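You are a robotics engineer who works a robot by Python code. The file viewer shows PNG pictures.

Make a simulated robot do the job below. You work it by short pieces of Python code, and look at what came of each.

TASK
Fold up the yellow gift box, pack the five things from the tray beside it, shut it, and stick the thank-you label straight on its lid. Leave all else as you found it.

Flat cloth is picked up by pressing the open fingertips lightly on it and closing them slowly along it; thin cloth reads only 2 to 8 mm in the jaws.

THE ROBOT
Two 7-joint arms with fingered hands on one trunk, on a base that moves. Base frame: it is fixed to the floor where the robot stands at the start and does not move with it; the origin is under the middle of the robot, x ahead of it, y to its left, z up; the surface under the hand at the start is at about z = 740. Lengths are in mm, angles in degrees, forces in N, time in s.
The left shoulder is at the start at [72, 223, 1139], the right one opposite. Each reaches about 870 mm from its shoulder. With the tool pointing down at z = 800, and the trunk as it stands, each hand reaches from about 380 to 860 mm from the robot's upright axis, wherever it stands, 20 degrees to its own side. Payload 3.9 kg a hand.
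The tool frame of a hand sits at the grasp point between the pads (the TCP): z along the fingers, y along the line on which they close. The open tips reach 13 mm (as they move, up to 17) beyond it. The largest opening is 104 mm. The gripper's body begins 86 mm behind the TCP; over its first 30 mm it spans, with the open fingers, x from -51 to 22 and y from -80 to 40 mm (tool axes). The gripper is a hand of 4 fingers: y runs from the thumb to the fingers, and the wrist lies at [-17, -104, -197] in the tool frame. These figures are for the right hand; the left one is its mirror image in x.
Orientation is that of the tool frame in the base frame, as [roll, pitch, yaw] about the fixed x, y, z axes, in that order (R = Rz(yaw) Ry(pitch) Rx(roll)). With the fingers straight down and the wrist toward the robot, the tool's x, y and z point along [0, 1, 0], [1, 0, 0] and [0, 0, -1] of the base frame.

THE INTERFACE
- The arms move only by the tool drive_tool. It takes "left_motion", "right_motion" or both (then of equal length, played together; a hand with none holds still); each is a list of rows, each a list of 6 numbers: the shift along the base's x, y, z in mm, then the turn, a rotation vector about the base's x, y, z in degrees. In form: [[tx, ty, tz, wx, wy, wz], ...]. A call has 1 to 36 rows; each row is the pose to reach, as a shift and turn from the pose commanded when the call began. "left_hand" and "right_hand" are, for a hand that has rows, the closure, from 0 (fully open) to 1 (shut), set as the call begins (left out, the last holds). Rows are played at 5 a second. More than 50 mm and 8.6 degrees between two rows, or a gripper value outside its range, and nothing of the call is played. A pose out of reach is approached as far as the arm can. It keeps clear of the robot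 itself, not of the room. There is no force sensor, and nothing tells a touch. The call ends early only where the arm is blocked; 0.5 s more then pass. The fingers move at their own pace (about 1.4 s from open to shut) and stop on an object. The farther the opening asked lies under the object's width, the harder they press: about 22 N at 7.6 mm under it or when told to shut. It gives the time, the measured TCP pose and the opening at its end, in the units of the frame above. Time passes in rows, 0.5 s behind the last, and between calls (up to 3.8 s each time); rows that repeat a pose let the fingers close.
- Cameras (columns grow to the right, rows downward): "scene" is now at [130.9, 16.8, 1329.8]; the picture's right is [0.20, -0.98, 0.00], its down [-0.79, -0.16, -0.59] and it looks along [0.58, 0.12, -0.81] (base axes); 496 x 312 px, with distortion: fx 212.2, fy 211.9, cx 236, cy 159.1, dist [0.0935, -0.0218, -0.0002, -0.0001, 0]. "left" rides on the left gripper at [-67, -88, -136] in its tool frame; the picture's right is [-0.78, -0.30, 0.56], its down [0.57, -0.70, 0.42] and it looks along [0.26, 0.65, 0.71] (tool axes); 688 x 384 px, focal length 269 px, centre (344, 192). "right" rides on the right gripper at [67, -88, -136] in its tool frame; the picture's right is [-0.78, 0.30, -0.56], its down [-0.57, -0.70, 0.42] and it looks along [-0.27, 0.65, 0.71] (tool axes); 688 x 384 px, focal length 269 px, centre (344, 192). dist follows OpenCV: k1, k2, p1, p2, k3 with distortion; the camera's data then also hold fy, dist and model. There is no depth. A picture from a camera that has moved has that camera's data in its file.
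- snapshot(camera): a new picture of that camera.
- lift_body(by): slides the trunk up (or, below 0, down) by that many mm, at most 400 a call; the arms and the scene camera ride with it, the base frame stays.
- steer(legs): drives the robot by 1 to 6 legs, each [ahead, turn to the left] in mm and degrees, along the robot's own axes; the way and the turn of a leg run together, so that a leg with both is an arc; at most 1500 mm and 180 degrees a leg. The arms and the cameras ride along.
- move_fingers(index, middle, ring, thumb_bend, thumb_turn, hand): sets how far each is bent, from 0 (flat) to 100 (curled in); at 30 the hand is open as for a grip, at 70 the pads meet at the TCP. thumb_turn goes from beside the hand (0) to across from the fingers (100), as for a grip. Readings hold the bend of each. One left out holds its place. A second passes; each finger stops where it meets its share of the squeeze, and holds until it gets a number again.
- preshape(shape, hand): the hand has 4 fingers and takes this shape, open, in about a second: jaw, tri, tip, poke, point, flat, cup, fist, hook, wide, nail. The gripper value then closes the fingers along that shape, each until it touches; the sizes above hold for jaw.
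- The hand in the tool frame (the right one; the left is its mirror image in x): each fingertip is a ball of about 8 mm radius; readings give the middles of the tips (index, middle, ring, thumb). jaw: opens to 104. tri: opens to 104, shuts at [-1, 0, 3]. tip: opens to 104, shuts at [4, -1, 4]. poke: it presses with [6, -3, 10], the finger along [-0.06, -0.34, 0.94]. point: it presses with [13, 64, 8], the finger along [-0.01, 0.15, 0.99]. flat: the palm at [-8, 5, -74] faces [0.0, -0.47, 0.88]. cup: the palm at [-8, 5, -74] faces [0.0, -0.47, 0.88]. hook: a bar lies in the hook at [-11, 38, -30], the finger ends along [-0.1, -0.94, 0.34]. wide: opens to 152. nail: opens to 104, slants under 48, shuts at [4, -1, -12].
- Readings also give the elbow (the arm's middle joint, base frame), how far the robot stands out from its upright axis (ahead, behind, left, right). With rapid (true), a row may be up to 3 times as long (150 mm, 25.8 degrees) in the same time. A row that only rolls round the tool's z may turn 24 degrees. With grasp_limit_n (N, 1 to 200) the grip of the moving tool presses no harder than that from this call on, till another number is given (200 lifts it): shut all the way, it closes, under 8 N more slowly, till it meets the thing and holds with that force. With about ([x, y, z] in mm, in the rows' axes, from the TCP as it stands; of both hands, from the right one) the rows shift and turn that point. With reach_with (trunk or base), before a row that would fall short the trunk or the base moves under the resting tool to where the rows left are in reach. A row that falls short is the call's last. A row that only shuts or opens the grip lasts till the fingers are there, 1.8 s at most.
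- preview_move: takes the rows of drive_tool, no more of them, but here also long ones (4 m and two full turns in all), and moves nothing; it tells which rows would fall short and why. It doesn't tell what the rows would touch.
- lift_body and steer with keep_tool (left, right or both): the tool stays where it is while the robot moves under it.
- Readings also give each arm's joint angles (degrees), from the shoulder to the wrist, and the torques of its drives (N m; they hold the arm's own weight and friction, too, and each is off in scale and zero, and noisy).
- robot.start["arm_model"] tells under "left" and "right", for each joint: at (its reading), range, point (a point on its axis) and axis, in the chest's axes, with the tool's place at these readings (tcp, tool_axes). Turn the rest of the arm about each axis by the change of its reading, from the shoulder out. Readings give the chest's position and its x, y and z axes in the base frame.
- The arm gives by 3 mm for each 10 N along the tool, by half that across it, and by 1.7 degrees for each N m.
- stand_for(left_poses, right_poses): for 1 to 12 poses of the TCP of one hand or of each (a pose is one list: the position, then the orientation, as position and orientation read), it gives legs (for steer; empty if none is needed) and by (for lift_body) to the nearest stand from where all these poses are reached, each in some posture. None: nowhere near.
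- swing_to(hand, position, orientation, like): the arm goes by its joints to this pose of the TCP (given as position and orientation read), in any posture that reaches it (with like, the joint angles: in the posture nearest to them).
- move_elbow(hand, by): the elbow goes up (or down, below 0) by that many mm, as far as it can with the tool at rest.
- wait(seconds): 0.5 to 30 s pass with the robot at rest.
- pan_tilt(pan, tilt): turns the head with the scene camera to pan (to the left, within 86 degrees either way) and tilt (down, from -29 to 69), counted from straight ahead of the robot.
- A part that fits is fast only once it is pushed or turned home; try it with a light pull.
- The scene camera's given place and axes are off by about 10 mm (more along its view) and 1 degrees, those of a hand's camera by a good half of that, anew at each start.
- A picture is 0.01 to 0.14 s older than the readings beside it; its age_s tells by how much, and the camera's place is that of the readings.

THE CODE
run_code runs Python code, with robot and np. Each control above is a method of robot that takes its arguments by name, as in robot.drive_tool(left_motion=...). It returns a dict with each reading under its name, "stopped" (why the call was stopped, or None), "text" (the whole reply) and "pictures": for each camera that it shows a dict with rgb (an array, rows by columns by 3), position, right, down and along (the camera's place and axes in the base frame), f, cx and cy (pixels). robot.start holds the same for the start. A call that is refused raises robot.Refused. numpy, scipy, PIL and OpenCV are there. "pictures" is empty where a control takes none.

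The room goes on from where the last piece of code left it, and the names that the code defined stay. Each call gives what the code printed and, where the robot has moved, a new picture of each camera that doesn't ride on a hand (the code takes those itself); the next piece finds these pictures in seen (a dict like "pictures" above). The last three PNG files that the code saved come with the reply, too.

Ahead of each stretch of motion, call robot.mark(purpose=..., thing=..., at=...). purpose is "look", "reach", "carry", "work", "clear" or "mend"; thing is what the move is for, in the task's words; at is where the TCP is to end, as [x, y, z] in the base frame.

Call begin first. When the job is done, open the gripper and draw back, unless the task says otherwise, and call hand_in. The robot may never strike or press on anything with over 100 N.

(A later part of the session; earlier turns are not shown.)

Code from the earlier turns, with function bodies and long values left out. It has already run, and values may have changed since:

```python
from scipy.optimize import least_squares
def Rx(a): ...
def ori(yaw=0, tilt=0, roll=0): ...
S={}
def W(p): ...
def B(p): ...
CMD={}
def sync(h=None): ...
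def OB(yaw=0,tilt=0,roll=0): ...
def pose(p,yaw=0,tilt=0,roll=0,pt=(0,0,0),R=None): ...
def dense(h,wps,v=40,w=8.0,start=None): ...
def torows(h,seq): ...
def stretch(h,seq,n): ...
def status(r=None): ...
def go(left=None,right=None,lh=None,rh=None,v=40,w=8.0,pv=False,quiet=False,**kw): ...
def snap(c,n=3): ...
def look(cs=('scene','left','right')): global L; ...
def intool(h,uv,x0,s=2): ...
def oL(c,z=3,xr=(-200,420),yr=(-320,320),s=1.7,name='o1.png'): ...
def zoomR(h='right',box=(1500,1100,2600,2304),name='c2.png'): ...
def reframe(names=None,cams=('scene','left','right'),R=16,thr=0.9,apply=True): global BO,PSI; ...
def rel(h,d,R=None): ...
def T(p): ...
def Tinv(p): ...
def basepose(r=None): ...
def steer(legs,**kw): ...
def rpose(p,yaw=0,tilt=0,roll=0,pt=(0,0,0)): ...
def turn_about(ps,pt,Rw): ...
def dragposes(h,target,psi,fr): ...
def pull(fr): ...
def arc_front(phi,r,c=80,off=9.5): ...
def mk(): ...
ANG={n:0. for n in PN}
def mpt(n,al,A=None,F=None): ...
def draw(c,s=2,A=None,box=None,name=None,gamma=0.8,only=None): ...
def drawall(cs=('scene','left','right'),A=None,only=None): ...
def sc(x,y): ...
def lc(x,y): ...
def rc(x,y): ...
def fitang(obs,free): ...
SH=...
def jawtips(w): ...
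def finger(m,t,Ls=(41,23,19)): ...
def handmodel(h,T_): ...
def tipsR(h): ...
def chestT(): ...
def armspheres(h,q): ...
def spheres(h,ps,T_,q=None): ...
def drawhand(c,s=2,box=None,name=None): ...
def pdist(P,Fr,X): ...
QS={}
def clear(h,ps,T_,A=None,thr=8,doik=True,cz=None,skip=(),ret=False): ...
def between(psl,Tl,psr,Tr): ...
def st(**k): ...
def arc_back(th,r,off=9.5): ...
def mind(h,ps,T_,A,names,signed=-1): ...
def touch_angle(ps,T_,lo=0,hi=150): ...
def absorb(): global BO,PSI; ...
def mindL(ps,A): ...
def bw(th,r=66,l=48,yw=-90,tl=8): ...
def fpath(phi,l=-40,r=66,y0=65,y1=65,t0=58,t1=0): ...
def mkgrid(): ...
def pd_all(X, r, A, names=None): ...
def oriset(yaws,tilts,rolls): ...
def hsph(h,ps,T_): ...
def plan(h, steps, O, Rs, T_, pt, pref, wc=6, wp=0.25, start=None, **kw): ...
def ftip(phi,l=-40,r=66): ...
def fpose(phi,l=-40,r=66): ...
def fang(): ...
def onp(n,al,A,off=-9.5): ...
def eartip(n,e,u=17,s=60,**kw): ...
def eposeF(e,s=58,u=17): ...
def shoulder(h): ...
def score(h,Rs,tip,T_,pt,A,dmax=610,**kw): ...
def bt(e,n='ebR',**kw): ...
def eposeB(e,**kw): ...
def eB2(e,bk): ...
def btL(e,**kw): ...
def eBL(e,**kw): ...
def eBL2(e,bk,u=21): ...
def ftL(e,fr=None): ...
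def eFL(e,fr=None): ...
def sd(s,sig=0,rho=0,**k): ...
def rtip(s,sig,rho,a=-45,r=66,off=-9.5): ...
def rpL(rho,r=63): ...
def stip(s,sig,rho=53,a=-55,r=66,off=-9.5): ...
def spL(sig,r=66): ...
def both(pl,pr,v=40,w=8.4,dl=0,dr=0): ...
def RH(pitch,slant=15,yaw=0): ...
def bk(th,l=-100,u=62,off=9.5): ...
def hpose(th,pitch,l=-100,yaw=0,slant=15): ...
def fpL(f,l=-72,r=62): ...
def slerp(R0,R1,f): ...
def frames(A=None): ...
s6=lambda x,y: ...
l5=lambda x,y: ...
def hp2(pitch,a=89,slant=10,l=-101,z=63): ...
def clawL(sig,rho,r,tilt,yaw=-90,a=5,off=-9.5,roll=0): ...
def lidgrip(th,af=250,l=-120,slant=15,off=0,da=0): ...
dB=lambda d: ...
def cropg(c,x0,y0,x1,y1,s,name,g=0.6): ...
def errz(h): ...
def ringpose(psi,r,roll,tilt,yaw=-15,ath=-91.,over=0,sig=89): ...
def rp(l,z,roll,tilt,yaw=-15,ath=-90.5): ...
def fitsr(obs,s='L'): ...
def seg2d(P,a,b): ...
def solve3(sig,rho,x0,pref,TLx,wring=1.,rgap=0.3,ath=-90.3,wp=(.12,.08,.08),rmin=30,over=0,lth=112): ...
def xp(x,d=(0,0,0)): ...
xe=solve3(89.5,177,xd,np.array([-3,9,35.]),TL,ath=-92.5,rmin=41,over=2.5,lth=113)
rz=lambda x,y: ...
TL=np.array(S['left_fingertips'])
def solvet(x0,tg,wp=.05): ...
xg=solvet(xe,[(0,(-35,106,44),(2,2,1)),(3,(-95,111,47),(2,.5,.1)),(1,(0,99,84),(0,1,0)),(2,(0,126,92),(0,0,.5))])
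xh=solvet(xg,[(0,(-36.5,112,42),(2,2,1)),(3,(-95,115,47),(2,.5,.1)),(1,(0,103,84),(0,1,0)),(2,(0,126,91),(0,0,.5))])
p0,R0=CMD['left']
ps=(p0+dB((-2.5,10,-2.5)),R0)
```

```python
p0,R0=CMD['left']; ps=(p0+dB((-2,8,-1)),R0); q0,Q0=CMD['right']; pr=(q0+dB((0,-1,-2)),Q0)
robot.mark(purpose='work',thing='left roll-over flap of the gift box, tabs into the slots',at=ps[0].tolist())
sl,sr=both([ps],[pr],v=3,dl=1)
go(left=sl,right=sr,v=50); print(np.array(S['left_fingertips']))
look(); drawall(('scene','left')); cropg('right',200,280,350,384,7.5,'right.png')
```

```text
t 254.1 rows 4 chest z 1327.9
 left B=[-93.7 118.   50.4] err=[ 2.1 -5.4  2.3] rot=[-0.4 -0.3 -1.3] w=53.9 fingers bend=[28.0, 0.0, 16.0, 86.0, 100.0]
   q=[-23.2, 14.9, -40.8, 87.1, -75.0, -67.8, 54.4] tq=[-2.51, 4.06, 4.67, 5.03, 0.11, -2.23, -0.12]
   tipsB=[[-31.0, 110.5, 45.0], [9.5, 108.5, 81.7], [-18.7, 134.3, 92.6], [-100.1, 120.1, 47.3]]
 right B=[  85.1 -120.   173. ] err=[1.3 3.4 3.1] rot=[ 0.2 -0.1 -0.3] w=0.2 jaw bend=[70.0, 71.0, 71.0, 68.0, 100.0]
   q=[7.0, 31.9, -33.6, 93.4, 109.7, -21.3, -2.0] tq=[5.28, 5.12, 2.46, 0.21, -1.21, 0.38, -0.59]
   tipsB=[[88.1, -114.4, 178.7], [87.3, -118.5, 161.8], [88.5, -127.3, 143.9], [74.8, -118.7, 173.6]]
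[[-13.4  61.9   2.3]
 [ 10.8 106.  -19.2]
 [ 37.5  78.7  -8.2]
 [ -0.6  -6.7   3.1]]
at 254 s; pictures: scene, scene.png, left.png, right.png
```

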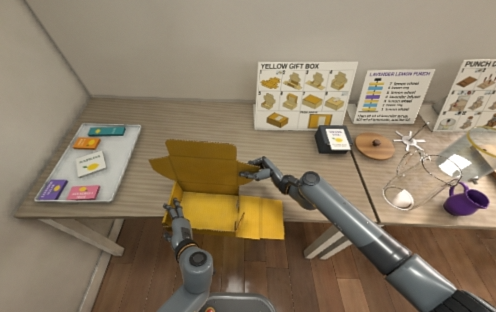

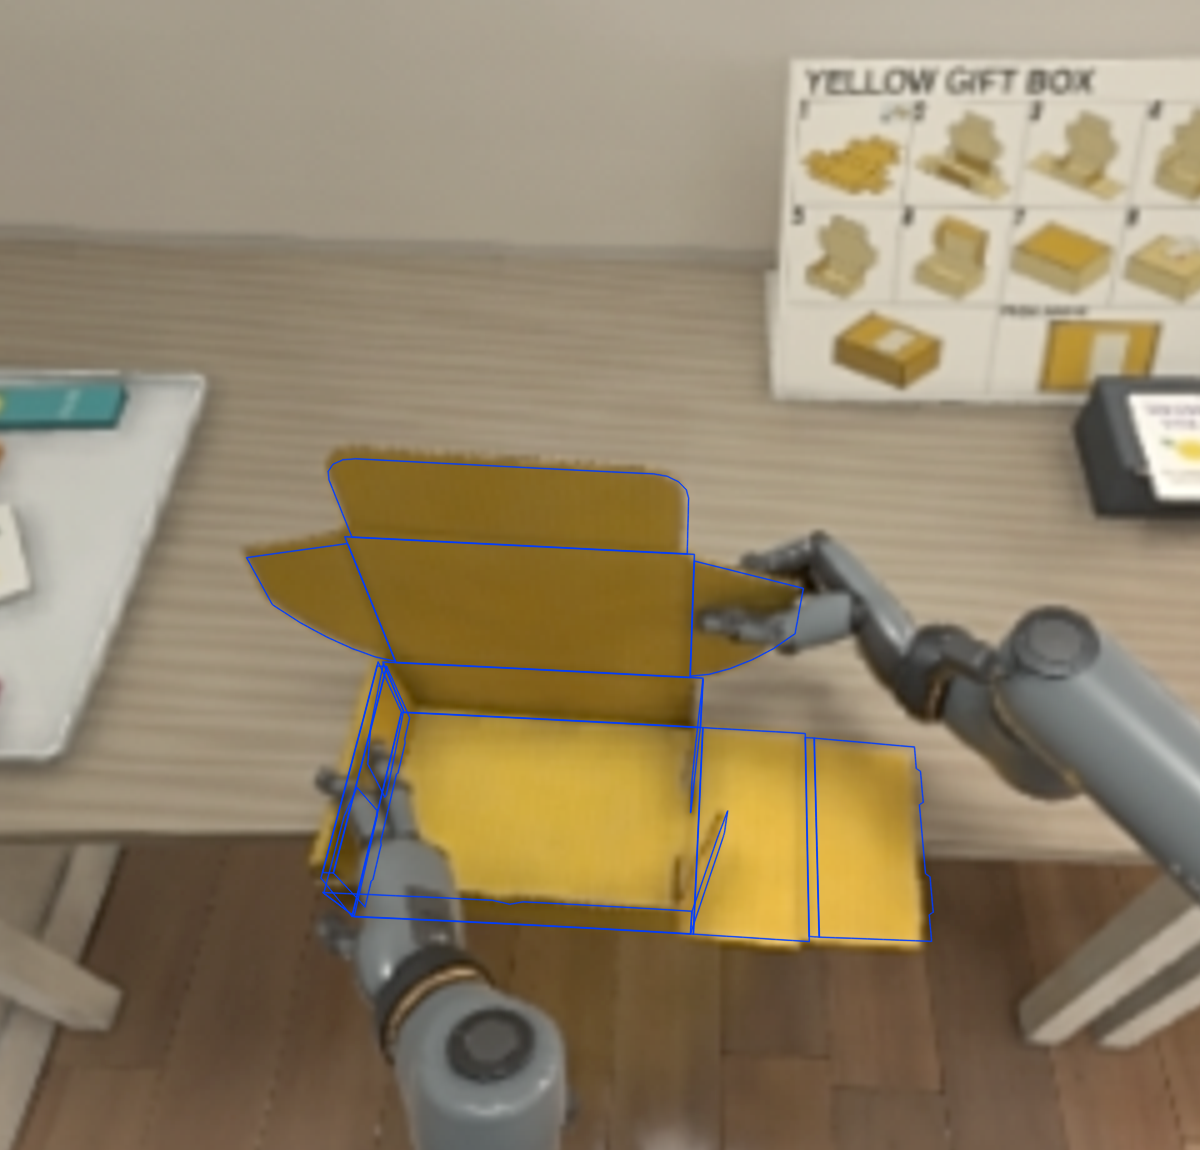

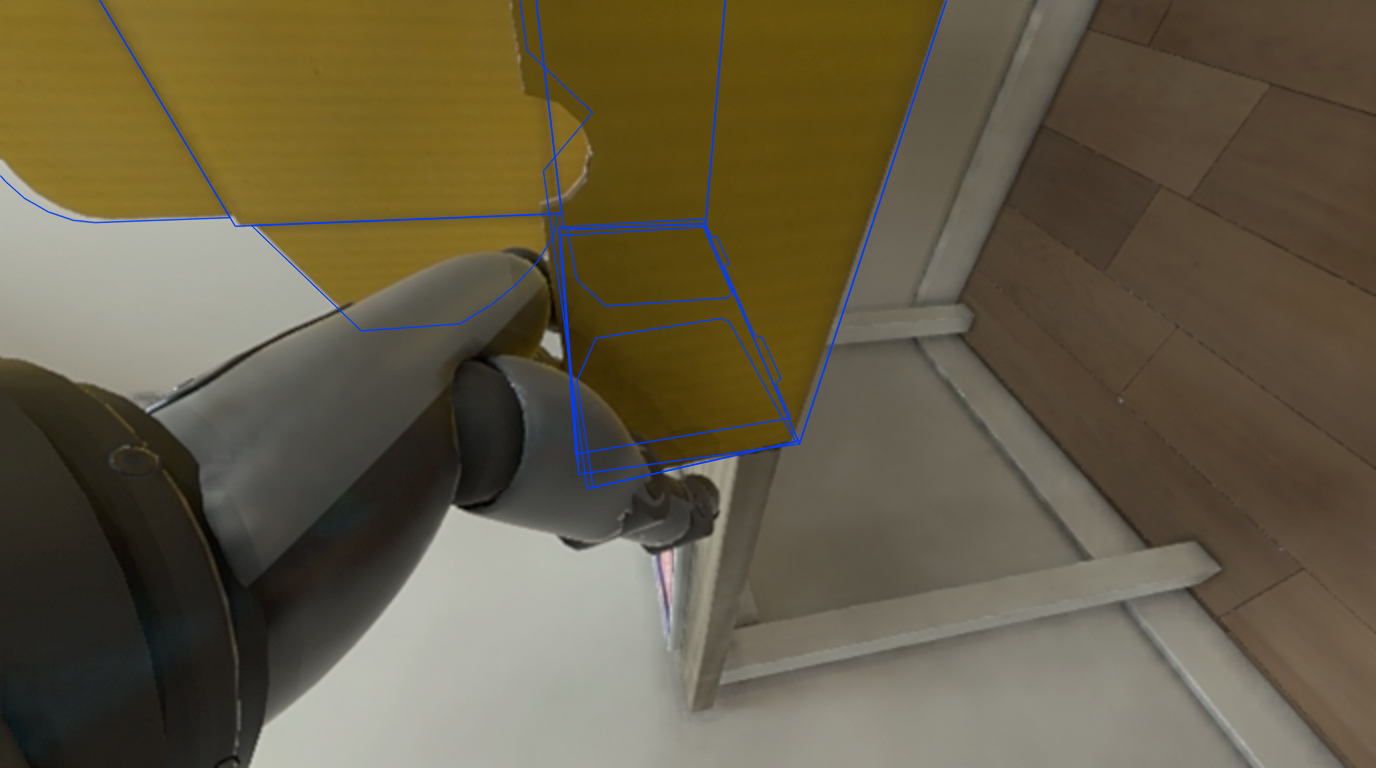

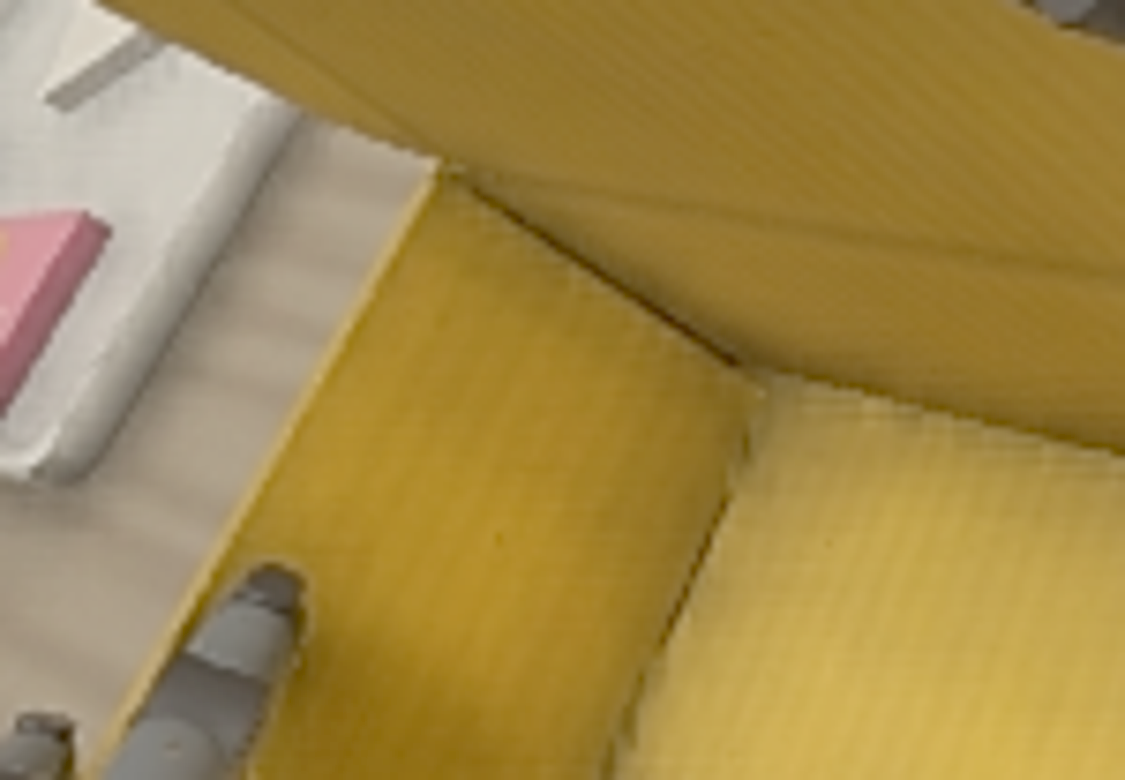

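```python
cropg('right',270,310,330,384,15,'right.png',0.8)
ANG.update(sd('L',89,174.))
fitang([(lc(791,442),'floor',(-79,120)),(lc(526,93),'front',(-158,-10)),(lc(542,205),'front',(-158,10)),(lc(231,216),'lid',(312,108.5)),
 (sc(922,948),'roR',(-73,-286)),(sc(800,947),'sideR',(-79,-201)),(sc(908,750),'roR',(73,-286)),(sc(687,910),'front',(-158,-118)),(sc(243,551),'dustL',(281,179)),(sc(311,862),'sideL',(-79,201)),(sc(415,706),'roL',(73,286)),
 (rz(760,398),'roL',(73,286)),(rz(437,162),'sideL',(79,201)),(rz(1000,428),'floor',(79,0))][:-1],['da','dl','dpsi','front','back','sideL','roL'])
absorb(); status(); print(mpt('roL',(40,289)))
draw('right',15,None,(270,310,330,384),name='r2.png'); drawall(('scene',))
```

```text
{'da': -0.5, 'dl': 2.5, 'dpsi': -2.2, 'front': 83.5, 'back': 89.1, 'sideL': 85.0, 'roL': 91.4} res px [ 0.8  0.9  3.2 -0.4  2.8 -1.9  2.9  2.3  0.5  1.9  0.2  1.2  1.5  2.1
 -1.   1.9  1.5 -0.3 -1.4  1.6 -0.8  1.3  0.8 -1.1  1.2 -0.3]
box T [300.9 439.  739. ] -4.3
 left B=[-97.5 111.9  50.4] err=[ 2.3 -5.3  2.3] rot=[-0.4 -0.3 -1.3] w=53.9 fingers bend=[28.0, 0.0, 16.0, 86.0, 100.0]
   q=[-23.2, 14.9, -40.8, 87.1, -75.0, -67.8, 54.4] tq=[-2.51, 4.06, 4.67, 5.03, 0.11, -2.23, -0.12]
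   tipsB=[[-34.6, 106.7, 45.0], [6.0, 106.3, 81.7], [-23.2, 131.0, 92.6], [-104.0, 113.7, 47.3]]
 right B=[  90.3 -119.2  173. ] err=[1.1 3.4 3.1] rot=[ 0.2 -0.1 -0.3] w=0.2 jaw bend=[70.0, 71.0, 71.0, 68.0, 100.0]
   q=[7.0, 31.9, -33.6, 93.4, 109.7, -21.3, -2.0] tq=[5.28, 5.12, 2.46, 0.21, -1.21, 0.38, -0.59]
   tipsB=[[93.0, -113.4, 178.7], [92.3, -117.6, 161.8], [93.9, -126.3, 143.9], [79.9, -118.3, 173.6]]
[ 40.32       111.73428342   2.70847138]
at 254 s; pictures: right.png, r2.png, scene.png
```

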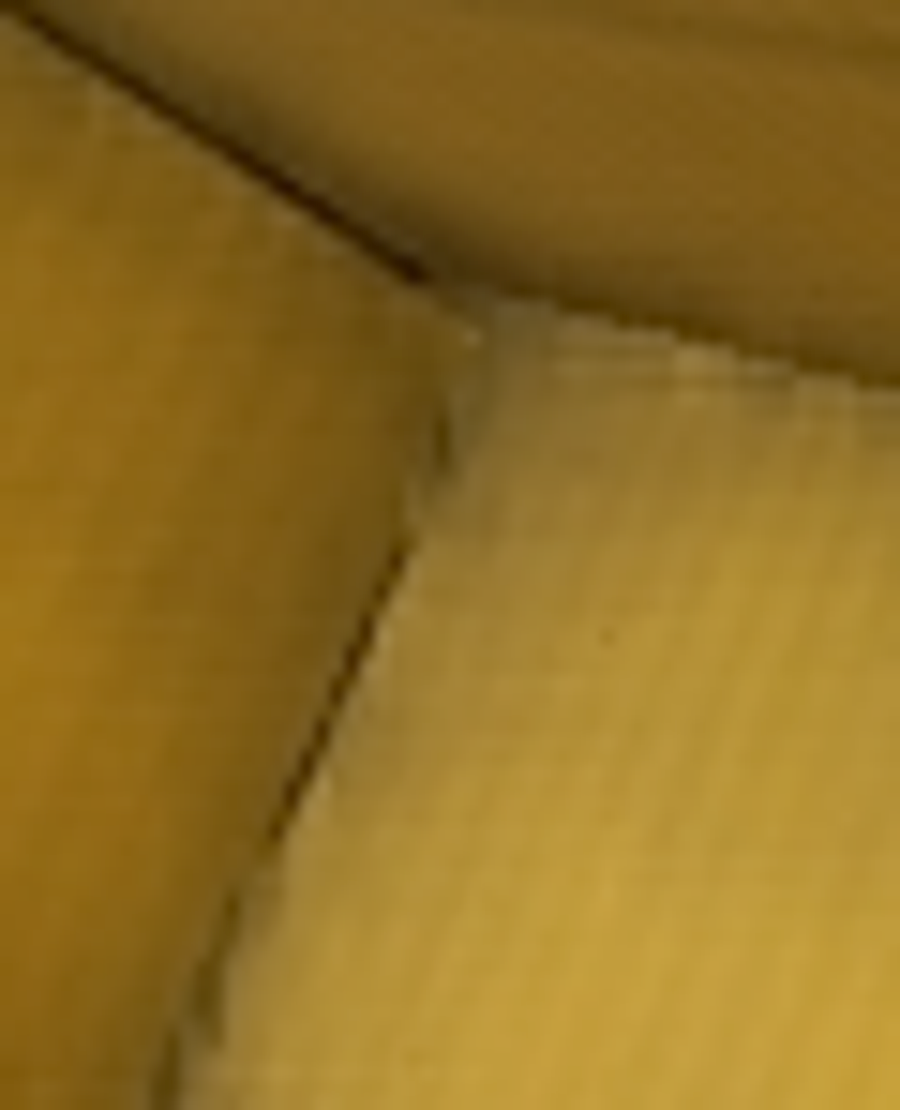

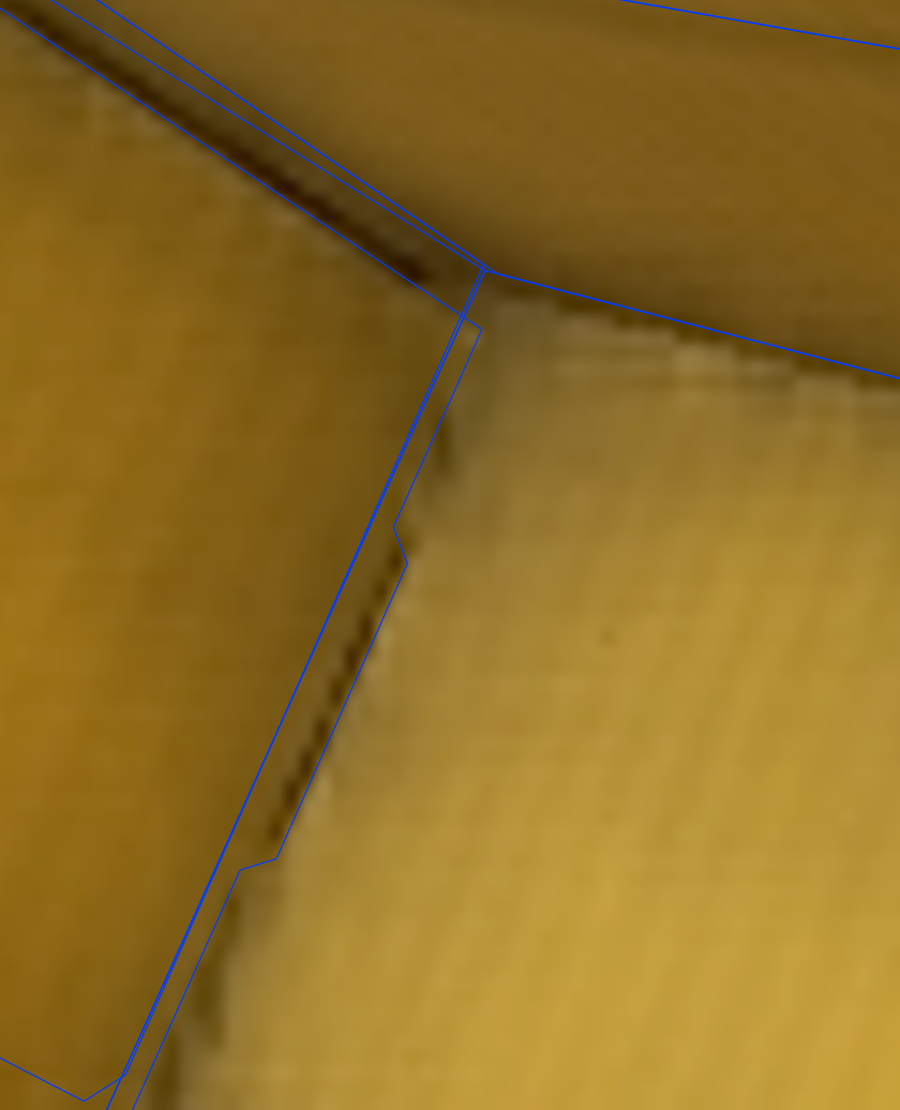

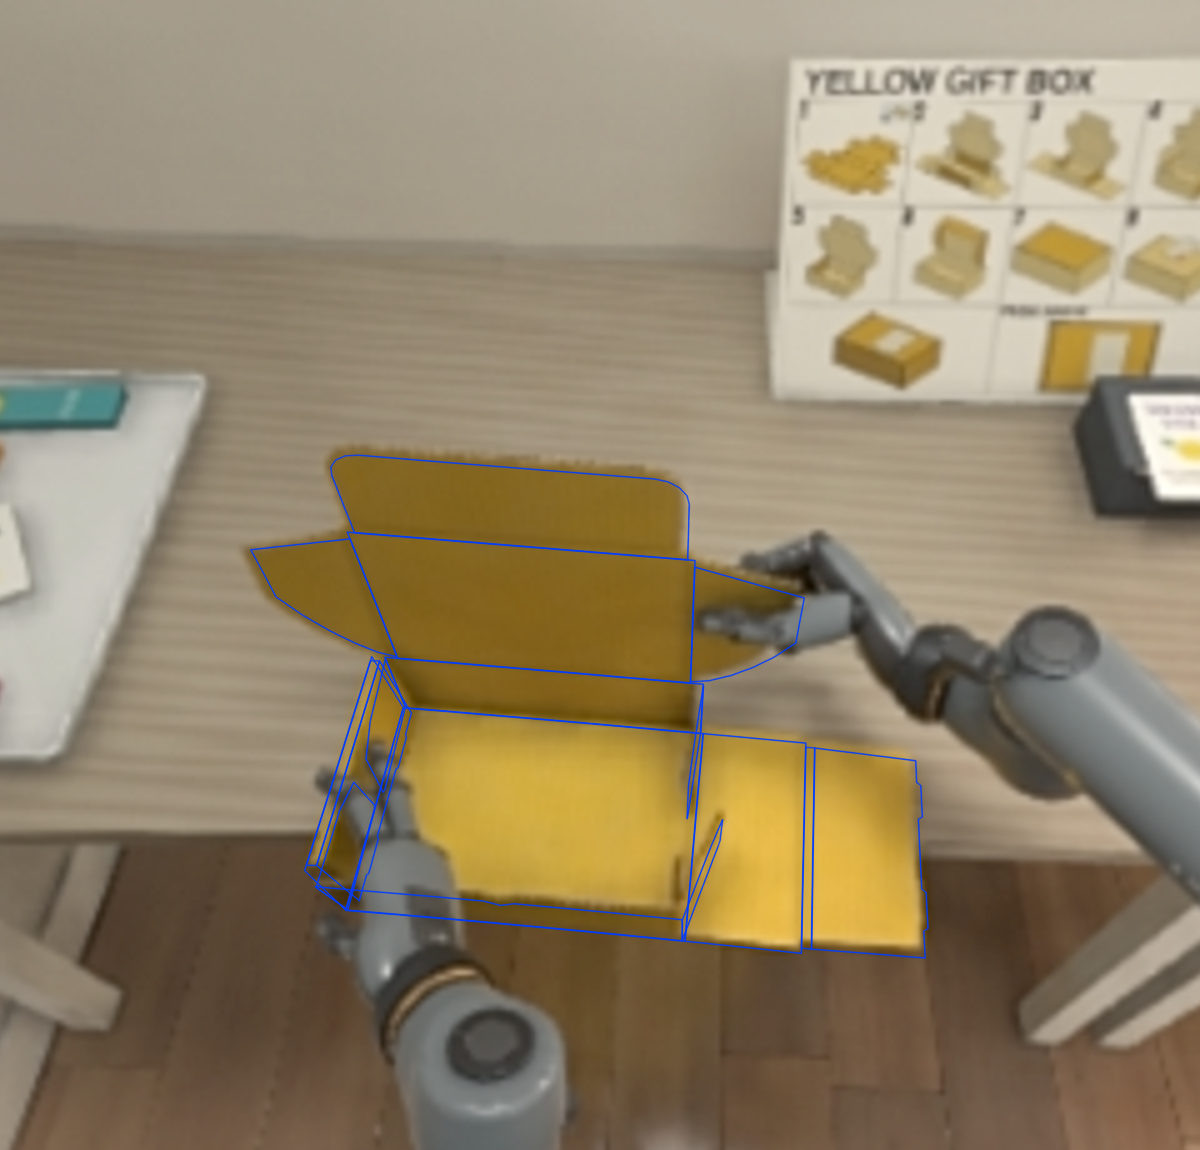

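```python
ANG.update(da=0.5,dl=-0.3,dpsi=1.0,front=85.5,sideL=87.,brL=88.,roL=88.); absorb()
LA=dict(L)
p0,R0=CMD['left']; it=p0+R0@np.array(S['left_fingertips'][0])
Rn=R0@Rx(7)
ps=turn_about((p0,R0),it,Rn@R0.T); 
TL=np.array(S['left_fingertips']); print(B(TL@R0.T+p0).round(1).tolist(),B(TL@ps[1].T+ps[0]).round(1).tolist())
```

```text
box T [301.3 438.7 739. ] -3.3
[[-35.4, 114.4, 42.3], [5.4, 113.9, 78.8], [-23.8, 138.4, 90.0], [-104.8, 121.1, 45.1]] [[-35.4, 114.4, 42.3], [7.9, 118.3, 75.5], [-22.6, 140.1, 88.8], [-104.7, 114.6, 50.3]]
at 254 s; pictures: none, as the robot has not moved
```

```python
Rn=R0@Rx(-7); ps=turn_about((p0,R0),it,Rn@R0.T); ps=(ps[0]+dB((-1,2,-1)),ps[1]); print(B(TL@ps[1].T+ps[0]).round(1).tolist())
robot.mark(purpose='work',thing='left roll-over flap of the gift box, tabs into the slots',at=ps[0].tolist())
go(left=[ps],v=4,w=3); print(np.array(S['left_fingertips']))
look(); drawall(('scene',)); cropg('right',200,280,350,384,7.5,'right.png'); cropg('right',270,310,330,384,15,'r2.png',0.8)
```

```text
[[-36.4, 116.4, 41.3], [1.3, 111.8, 80.7], [-26.3, 138.8, 90.1], [-104.8, 129.6, 38.9]]
t 255.1 rows 3 chest z 1328.0
 left B=[-95.3 120.4  46.2] err=[ 3.5 -6.8  3.8] rot=[-1.  -0.2 -0.9] w=52.6 fingers bend=[28.0, 0.0, 16.0, 86.0, 100.0]
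   q=[-23.6, 19.9, -42.2, 86.6, -79.2, -64.4, 62.0] tq=[-4.23, 5.71, 4.62, 2.37, 1.05, -2.42, -0.45]
   tipsB=[[-34.4, 108.8, 45.1], [4.4, 104.2, 85.1], [-22.8, 131.8, 93.9], [-101.3, 122.9, 42.6]]
 right B=[  88.1 -119.7  173. ] err=[1.7 4.1 3.1] rot=[ 0.4 -0.2 -0.2] w=0.2 jaw bend=[70.0, 71.0, 71.0, 68.0, 100.0]
   q=[7.0, 31.8, -33.6, 93.3, 109.7, -21.3, -2.0] tq=[4.28, 5.71, 3.1, 0.31, -1.29, 0.36, -0.63]
   tipsB=[[90.9, -114.0, 178.7], [90.2, -118.1, 161.8], [90.8, -126.4, 144.2], [77.8, -118.6, 173.6]]
[[-13.4  60.5   2.4]
 [ 10.8 106.  -19.2]
 [ 37.5  78.7  -8.2]
 [ -0.6  -6.7   3.1]]
at 255 s; pictures: scene, scene.png, right.png, r2.png
```

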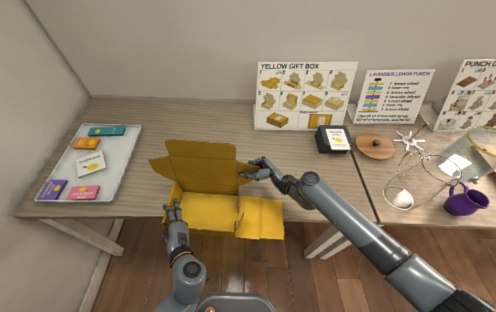

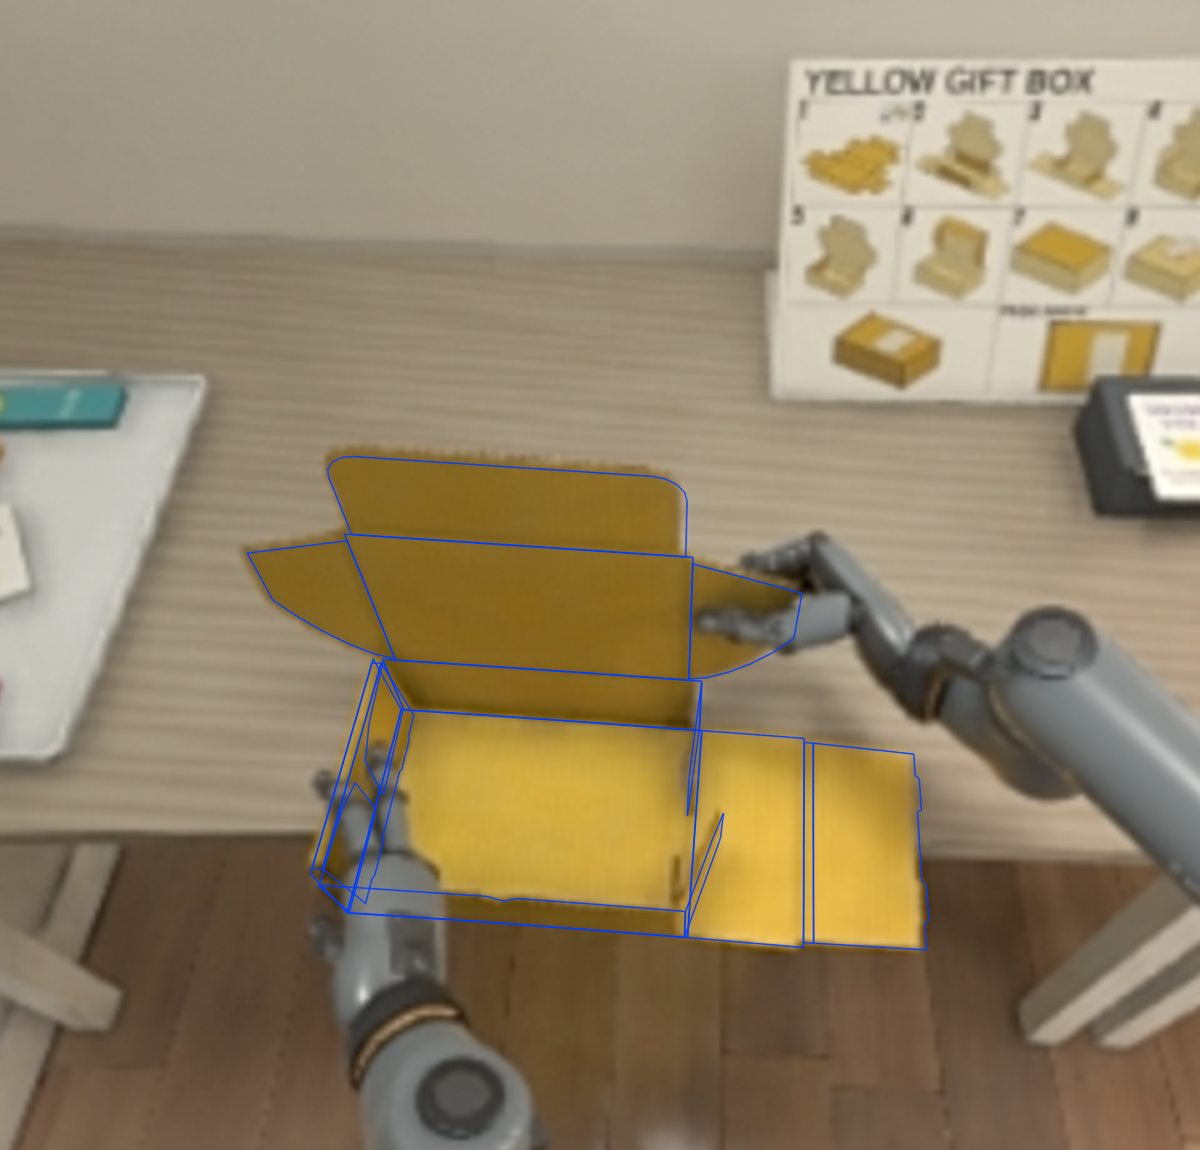

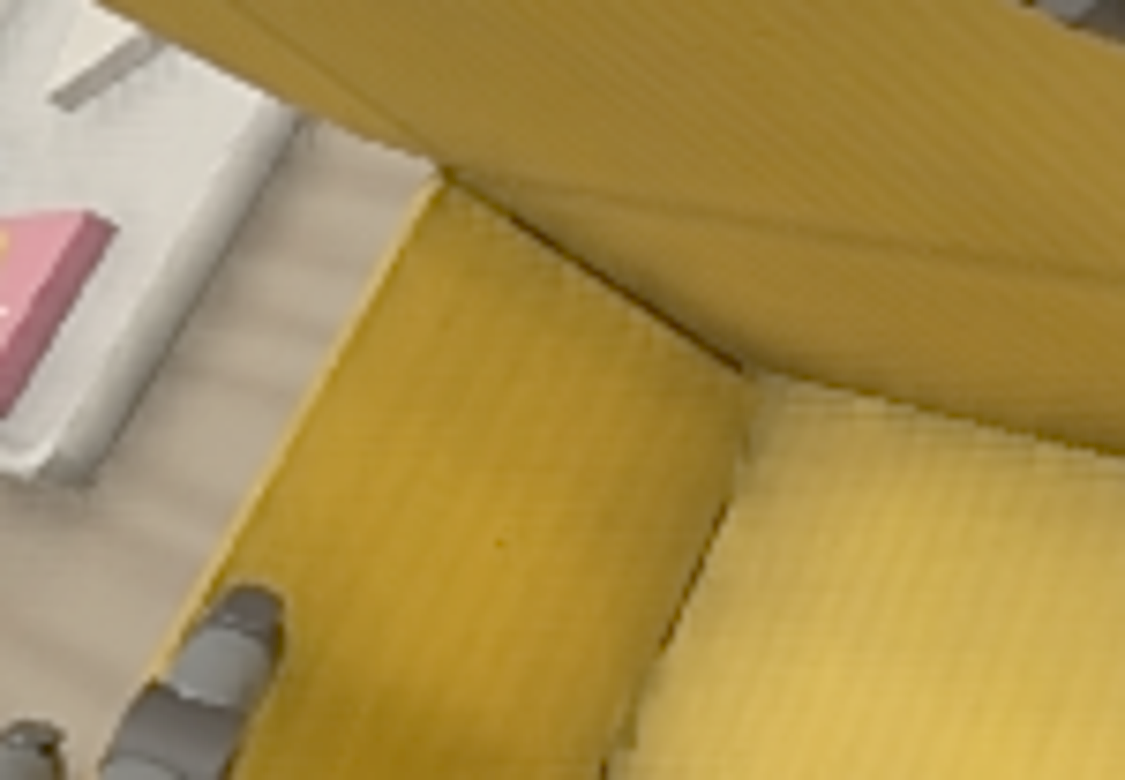

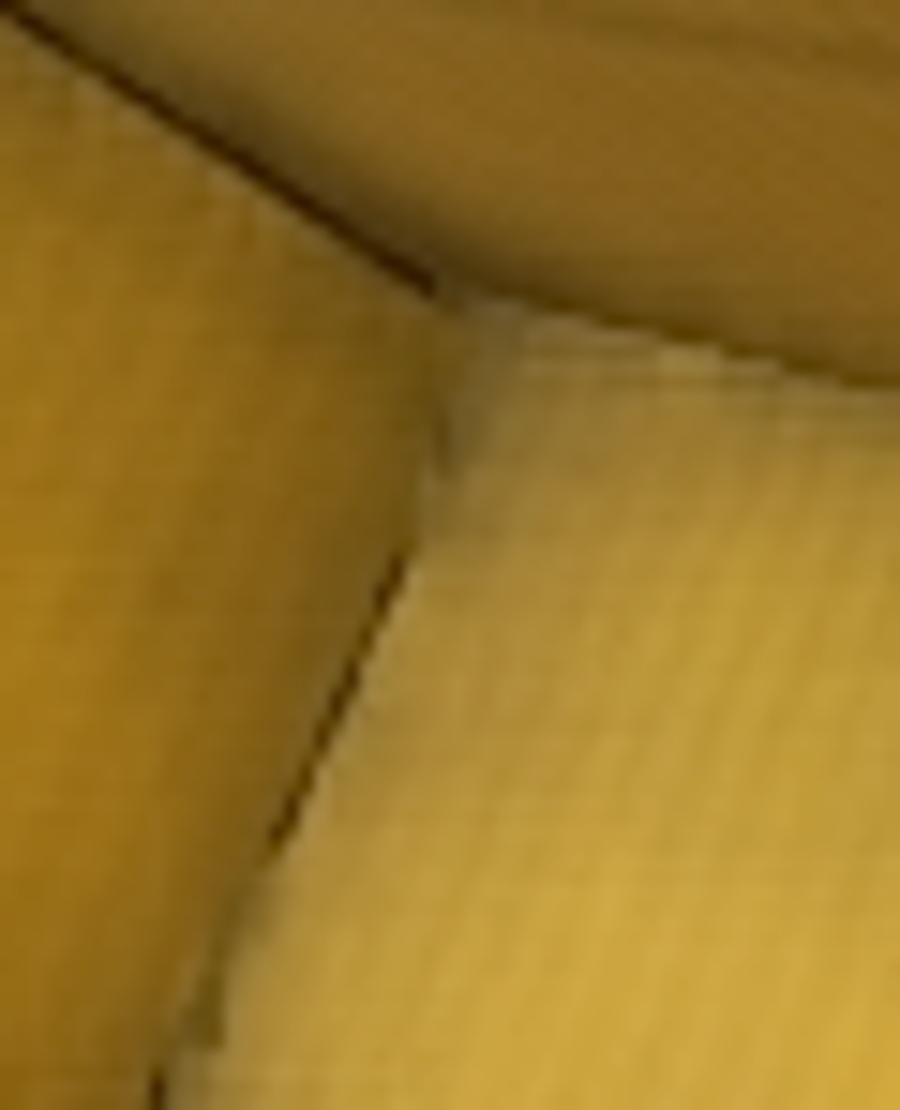

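```python
p0,R0=CMD['left']; q0,Q0=CMD['right']
wl=[(p0+dB((2,-6,1)),R0),(p0+dB((3,-12,3)),R0),(p0+dB((3,-19,6)),R0)]
robot.mark(purpose='clear',thing='left roll-over flap of the gift box',at=wl[-1][0].tolist())
sl,sr=both(wl,[(q0+dB((0,1,2)),Q0)],v=4,dr=2)
go(left=sl,right=sr,v=50); print(np.array(S['left_fingertips']))
look(); drawall(('scene',)); cropg('right',200,280,350,384,7.5,'right.png'); cropg('right',270,310,330,384,15,'r2.png',0.8)
```

```text
t 256.6 rows 6 chest z 1327.3
 left B=[-94.  107.2  49.6] err=[ 1.8 -0.9  1.2] rot=[-0.1 -0.2 -0. ] w=47.1 fingers bend=[33.0, 0.0, 16.0, 84.0, 100.0]
   q=[-23.3, 17.8, -43.0, 86.0, -80.0, -66.4, 60.7] tq=[0.12, 0.72, 1.17, 6.32, -0.57, -0.83, -0.01]
   tipsB=[[-37.4, 98.7, 47.6], [6.0, 91.9, 88.2], [-21.6, 119.0, 97.4], [-98.2, 110.4, 46.1]]
 right B=[  87.1 -119.7  174.7] err=[0.6 3.1 2.8] rot=[ 0.1 -0.  -0.3] w=0.2 jaw bend=[70.0, 71.0, 71.0, 68.0, 100.0]
   q=[7.1, 32.3, -33.9, 93.7, 109.4, -20.9, -1.4] tq=[6.55, 3.52, 2.78, 2.61, -0.69, 0.14, -0.52]
   tipsB=[[89.9, -114.0, 180.4], [89.2, -118.2, 163.5], [90.8, -127.3, 146.1], [77.6, -119.3, 174.5]]
[[-12.3  55.8   3.7]
 [ 10.8 106.  -19.2]
 [ 37.5  78.7  -8.2]
 [ -0.3  -4.9   3.9]]
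at 257 s; pictures: scene, scene.png, right.png, r2.png
```

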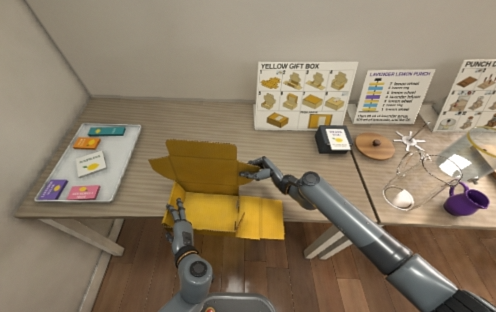

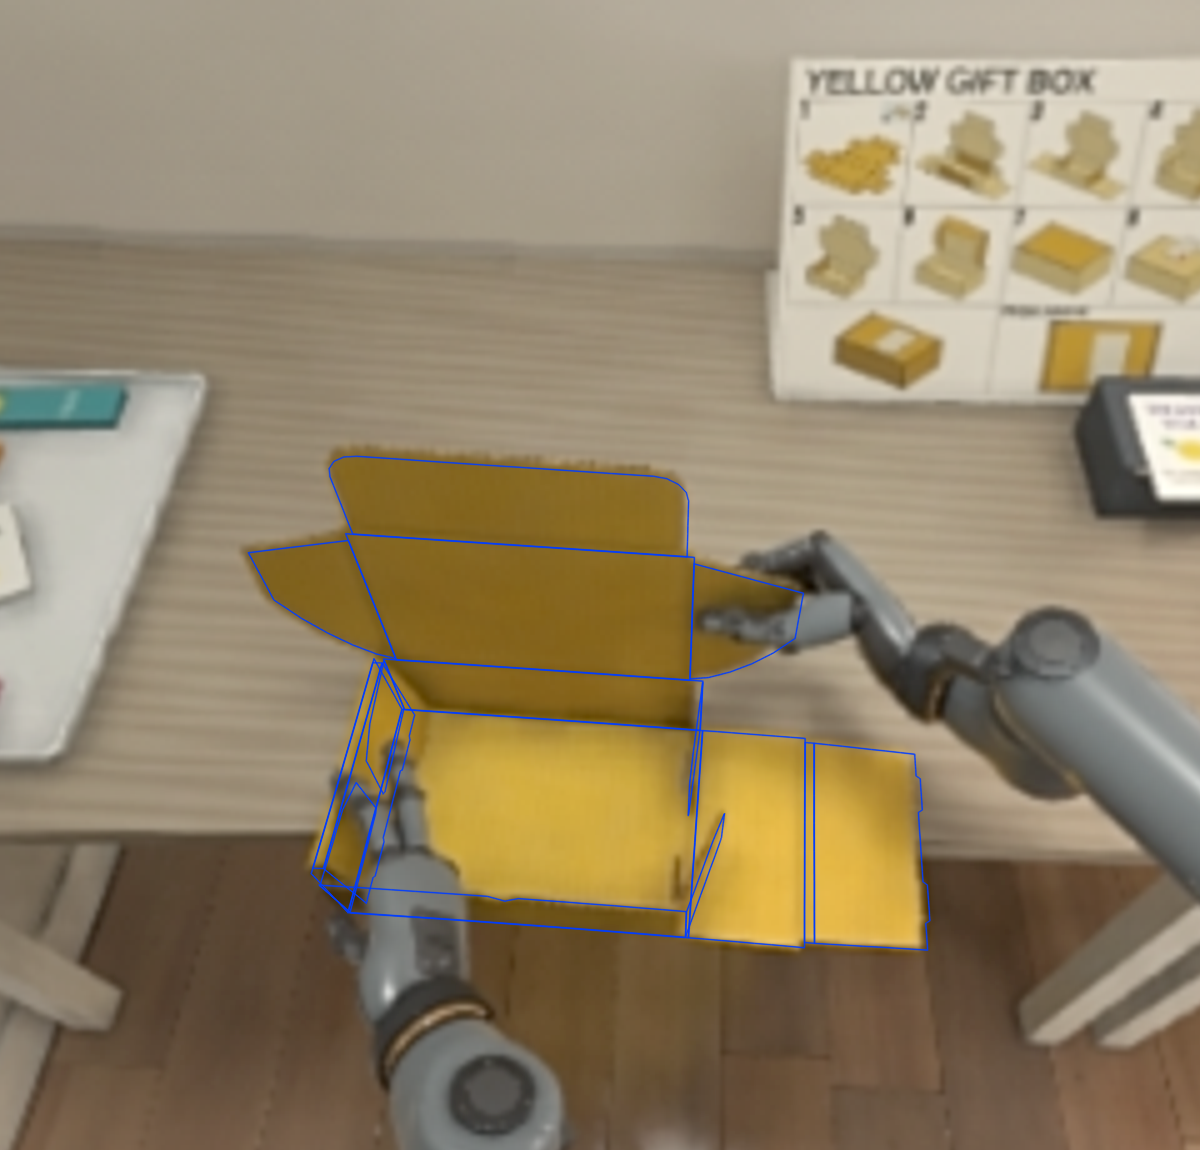

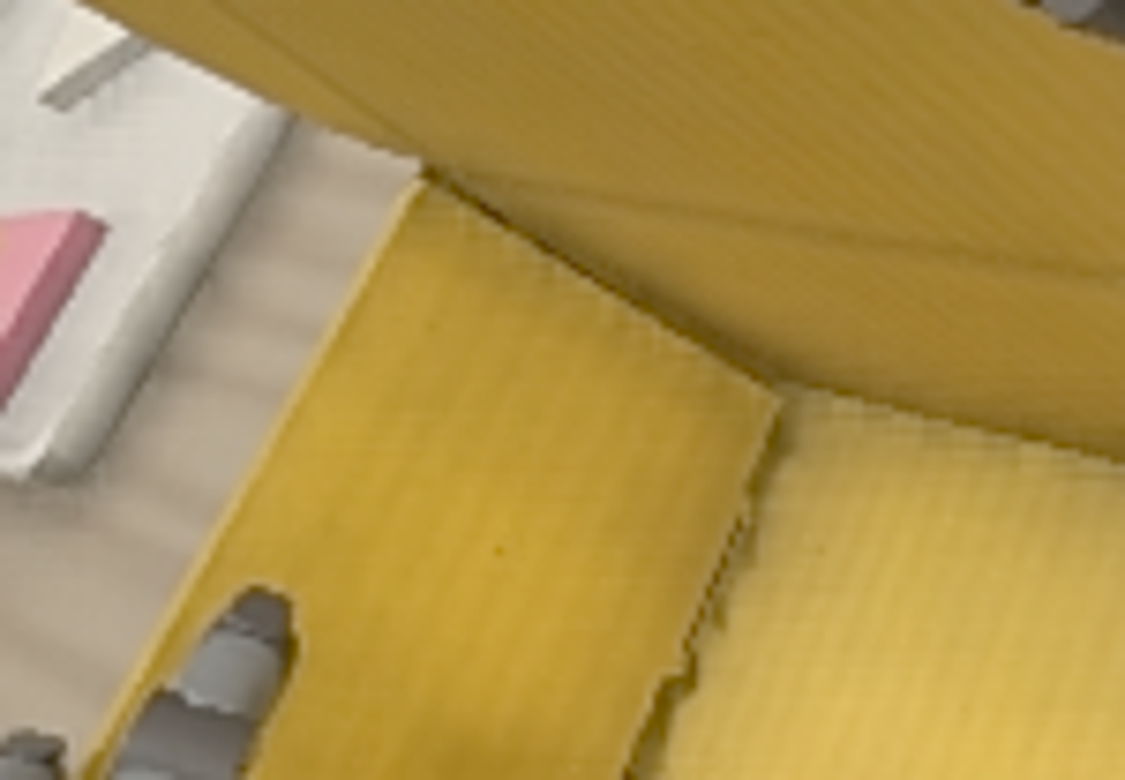

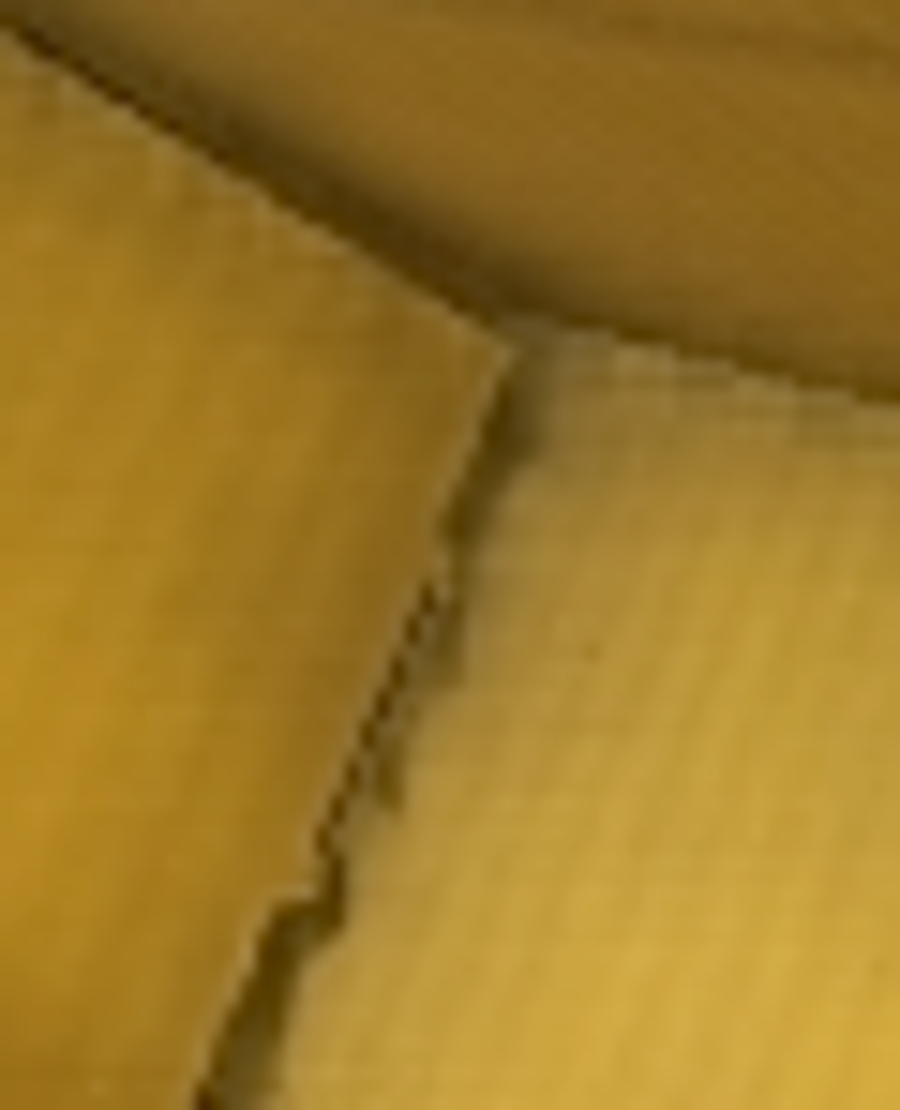

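```python
ANG.update(sd('L',86.,167.,front=84.5))
TL=np.array(S['left_fingertips']); IXp=TL[0].copy(); TLo=TL.copy(); TLo[3]=[0,-53,2]
wl=[pose((-40,99.5,46.5),-12,-3,38,pt=IXp),pose((-43,99.5,46),-38,-9,22,pt=IXp),pose((-46,99.5,45),-65,-11,9,pt=IXp),pose((-49,99.5,44),-90,-11,0,pt=IXp)]
QS.clear()
for ps in dense('left',wl,40,12): print(B(ps[0]).round(),B(TLo@ps[1].T+ps[0]).round().tolist(),clear('left',ps,TLo*[-1,1,1],thr=8),QS['left'].round())
print(clear('left',wl[-1],SH['jaw'],thr=8))
go(left=wl,pv=True);
```

```text
[-94. 112.  54.] [[-39.0, 100.0, 46.0], [9.0, 94.0, 82.0], [-16.0, 124.0, 91.0], [-147.0, 120.0, 49.0]] ik0 el95 w-60 sideL+ringT:-1 brL-ringT:-2 brL-ringM:8 roL-indexT:-2 roL+ringT:-1 [-26.  21. -41.  95. -68. -60.  50.]
[-93. 117.  59.] [[-40.0, 100.0, 46.0], [11.0, 94.0, 77.0], [-10.0, 127.0, 86.0], [-145.0, 127.0, 60.0]] ik0 el104 w-57 efL-ringT:8 sideL+ringT:-7 sideL+ringM:7 brL-ringT:-7 brL-ringM:4 roL+ringT:-3 roL-indexT:-1 [-26.  25. -40. 104. -52. -57.  37.]
[-89. 124.  60.] [[-40.0, 99.0, 45.0], [12.0, 89.0, 73.0], [-4.0, 124.0, 80.0], [-139.0, 141.0, 63.0]] ik0 el109 w-51 efL-ringT:5 sideL+ringT:-7 sideL+ringM:4 brL+ringT:-7 brL-ringM:-0 roL+ringT:-6 roL-indexT:-1 [-26.  32. -39. 109. -39. -51.  30.]
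[-86. 131.  61.] [[-41.0, 99.0, 45.0], [11.0, 84.0, 70.0], [0.0, 122.0, 76.0], [-133.0, 155.0, 66.0]] ik0 el113 w-47 efL-ringT:5 ebL-ringT:4 sideL+ringT:-5 sideL+ringM:1 brL+ringT:-9 brL-ringM:-3 roL+ringT:-9 roL-ringM:-3 [-23.  41. -40. 113. -25. -47.  23.]
[-82. 138.  62.] [[-43.0, 100.0, 46.0], [9.0, 79.0, 68.0], [3.0, 118.0, 72.0], [-125.0, 169.0, 68.0]] ik0 el115 w-42 efL-ringT:4 efL-ringM:7 ebL-ringT:-1 sideL+ringT:-2 sideL+ringM:0 brL-ringT:-6 brL-ringM:-6 roL-ringT:-9 roL-ringM:-6 [-20.  50. -41. 115.  -9. -42.  17.]
[-74. 143.  62.] [[-43.0, 98.0, 45.0], [6.0, 71.0, 65.0], [7.0, 111.0, 67.0], [-112.0, 180.0, 69.0]] ik0 el116 w-37 efL+ringT:6 efL+ringM:7 ebL+ringT:-3 sideL+ringT:5 sideL+ringM:5 brL+ringT:-2 brL+ringM:-2 roL-ringT:-6 roL-ringM:-3 [-13.  59. -45. 116.   6. -37.   9.]
[-67. 148.  61.] [[-44.0, 98.0, 45.0], [2.0, 64.0, 62.0], [8.0, 104.0, 63.0], [-98.0, 190.0, 69.0]] ik0 el116 w-32 ebL+ringT:3 brL-ringM:2 brL+ringT:3 roL-indexT:-1 roL-ringT:-0 [ -3.  67. -52. 116.  23. -32.  -1.]
[-60. 153.  61.] [[-46.0, 100.0, 45.0], [-4.0, 60.0, 61.0], [8.0, 97.0, 60.0], [-83.0, 200.0, 69.0]] ik0 el114 w-30 ebL+ringT:7 brL-ringM:4 brL-ringP:7 roL-indexT:-2 roL-ringM:4 [  7.  72. -59. 114.  45. -30. -19.]
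[-52. 153.  60.] [[-47.0, 98.0, 44.0], [-11.0, 53.0, 59.0], [7.0, 88.0, 57.0], [-68.0, 203.0, 69.0]] ik0 el112 w-33 roL-indexT:-1 [ 15.  72. -62. 112.  62. -33. -36.]
[-44. 153.  59.] [[-48.0, 98.0, 44.0], [-18.0, 48.0, 58.0], [4.0, 81.0, 54.0], [-52.0, 205.0, 68.0]] ik0 el108 w-39 roL-indexT:-1 [ 20.  69. -62. 108.  76. -39. -53.]
[-37. 154.  58.] [[-49.0, 99.0, 44.0], [-26.0, 46.0, 57.0], [1.0, 75.0, 51.0], [-37.0, 206.0, 66.0]] ik0 el102 w-47 roL-indexT:-2 [ 24.  66. -61. 102.  85. -47. -66.]
ik0 el102 w-47 roL-indexT:1 roL-middleT:2
15 rows: every row is in reach
left fingertips at the last pose, as now bent (base frame): [[340.0, 493.0, 784.0], [351.0, 436.0, 797.0], [382.0, 459.0, 791.0], [363.0, 549.0, 797.0]]
at 257 s; pictures: scene
```

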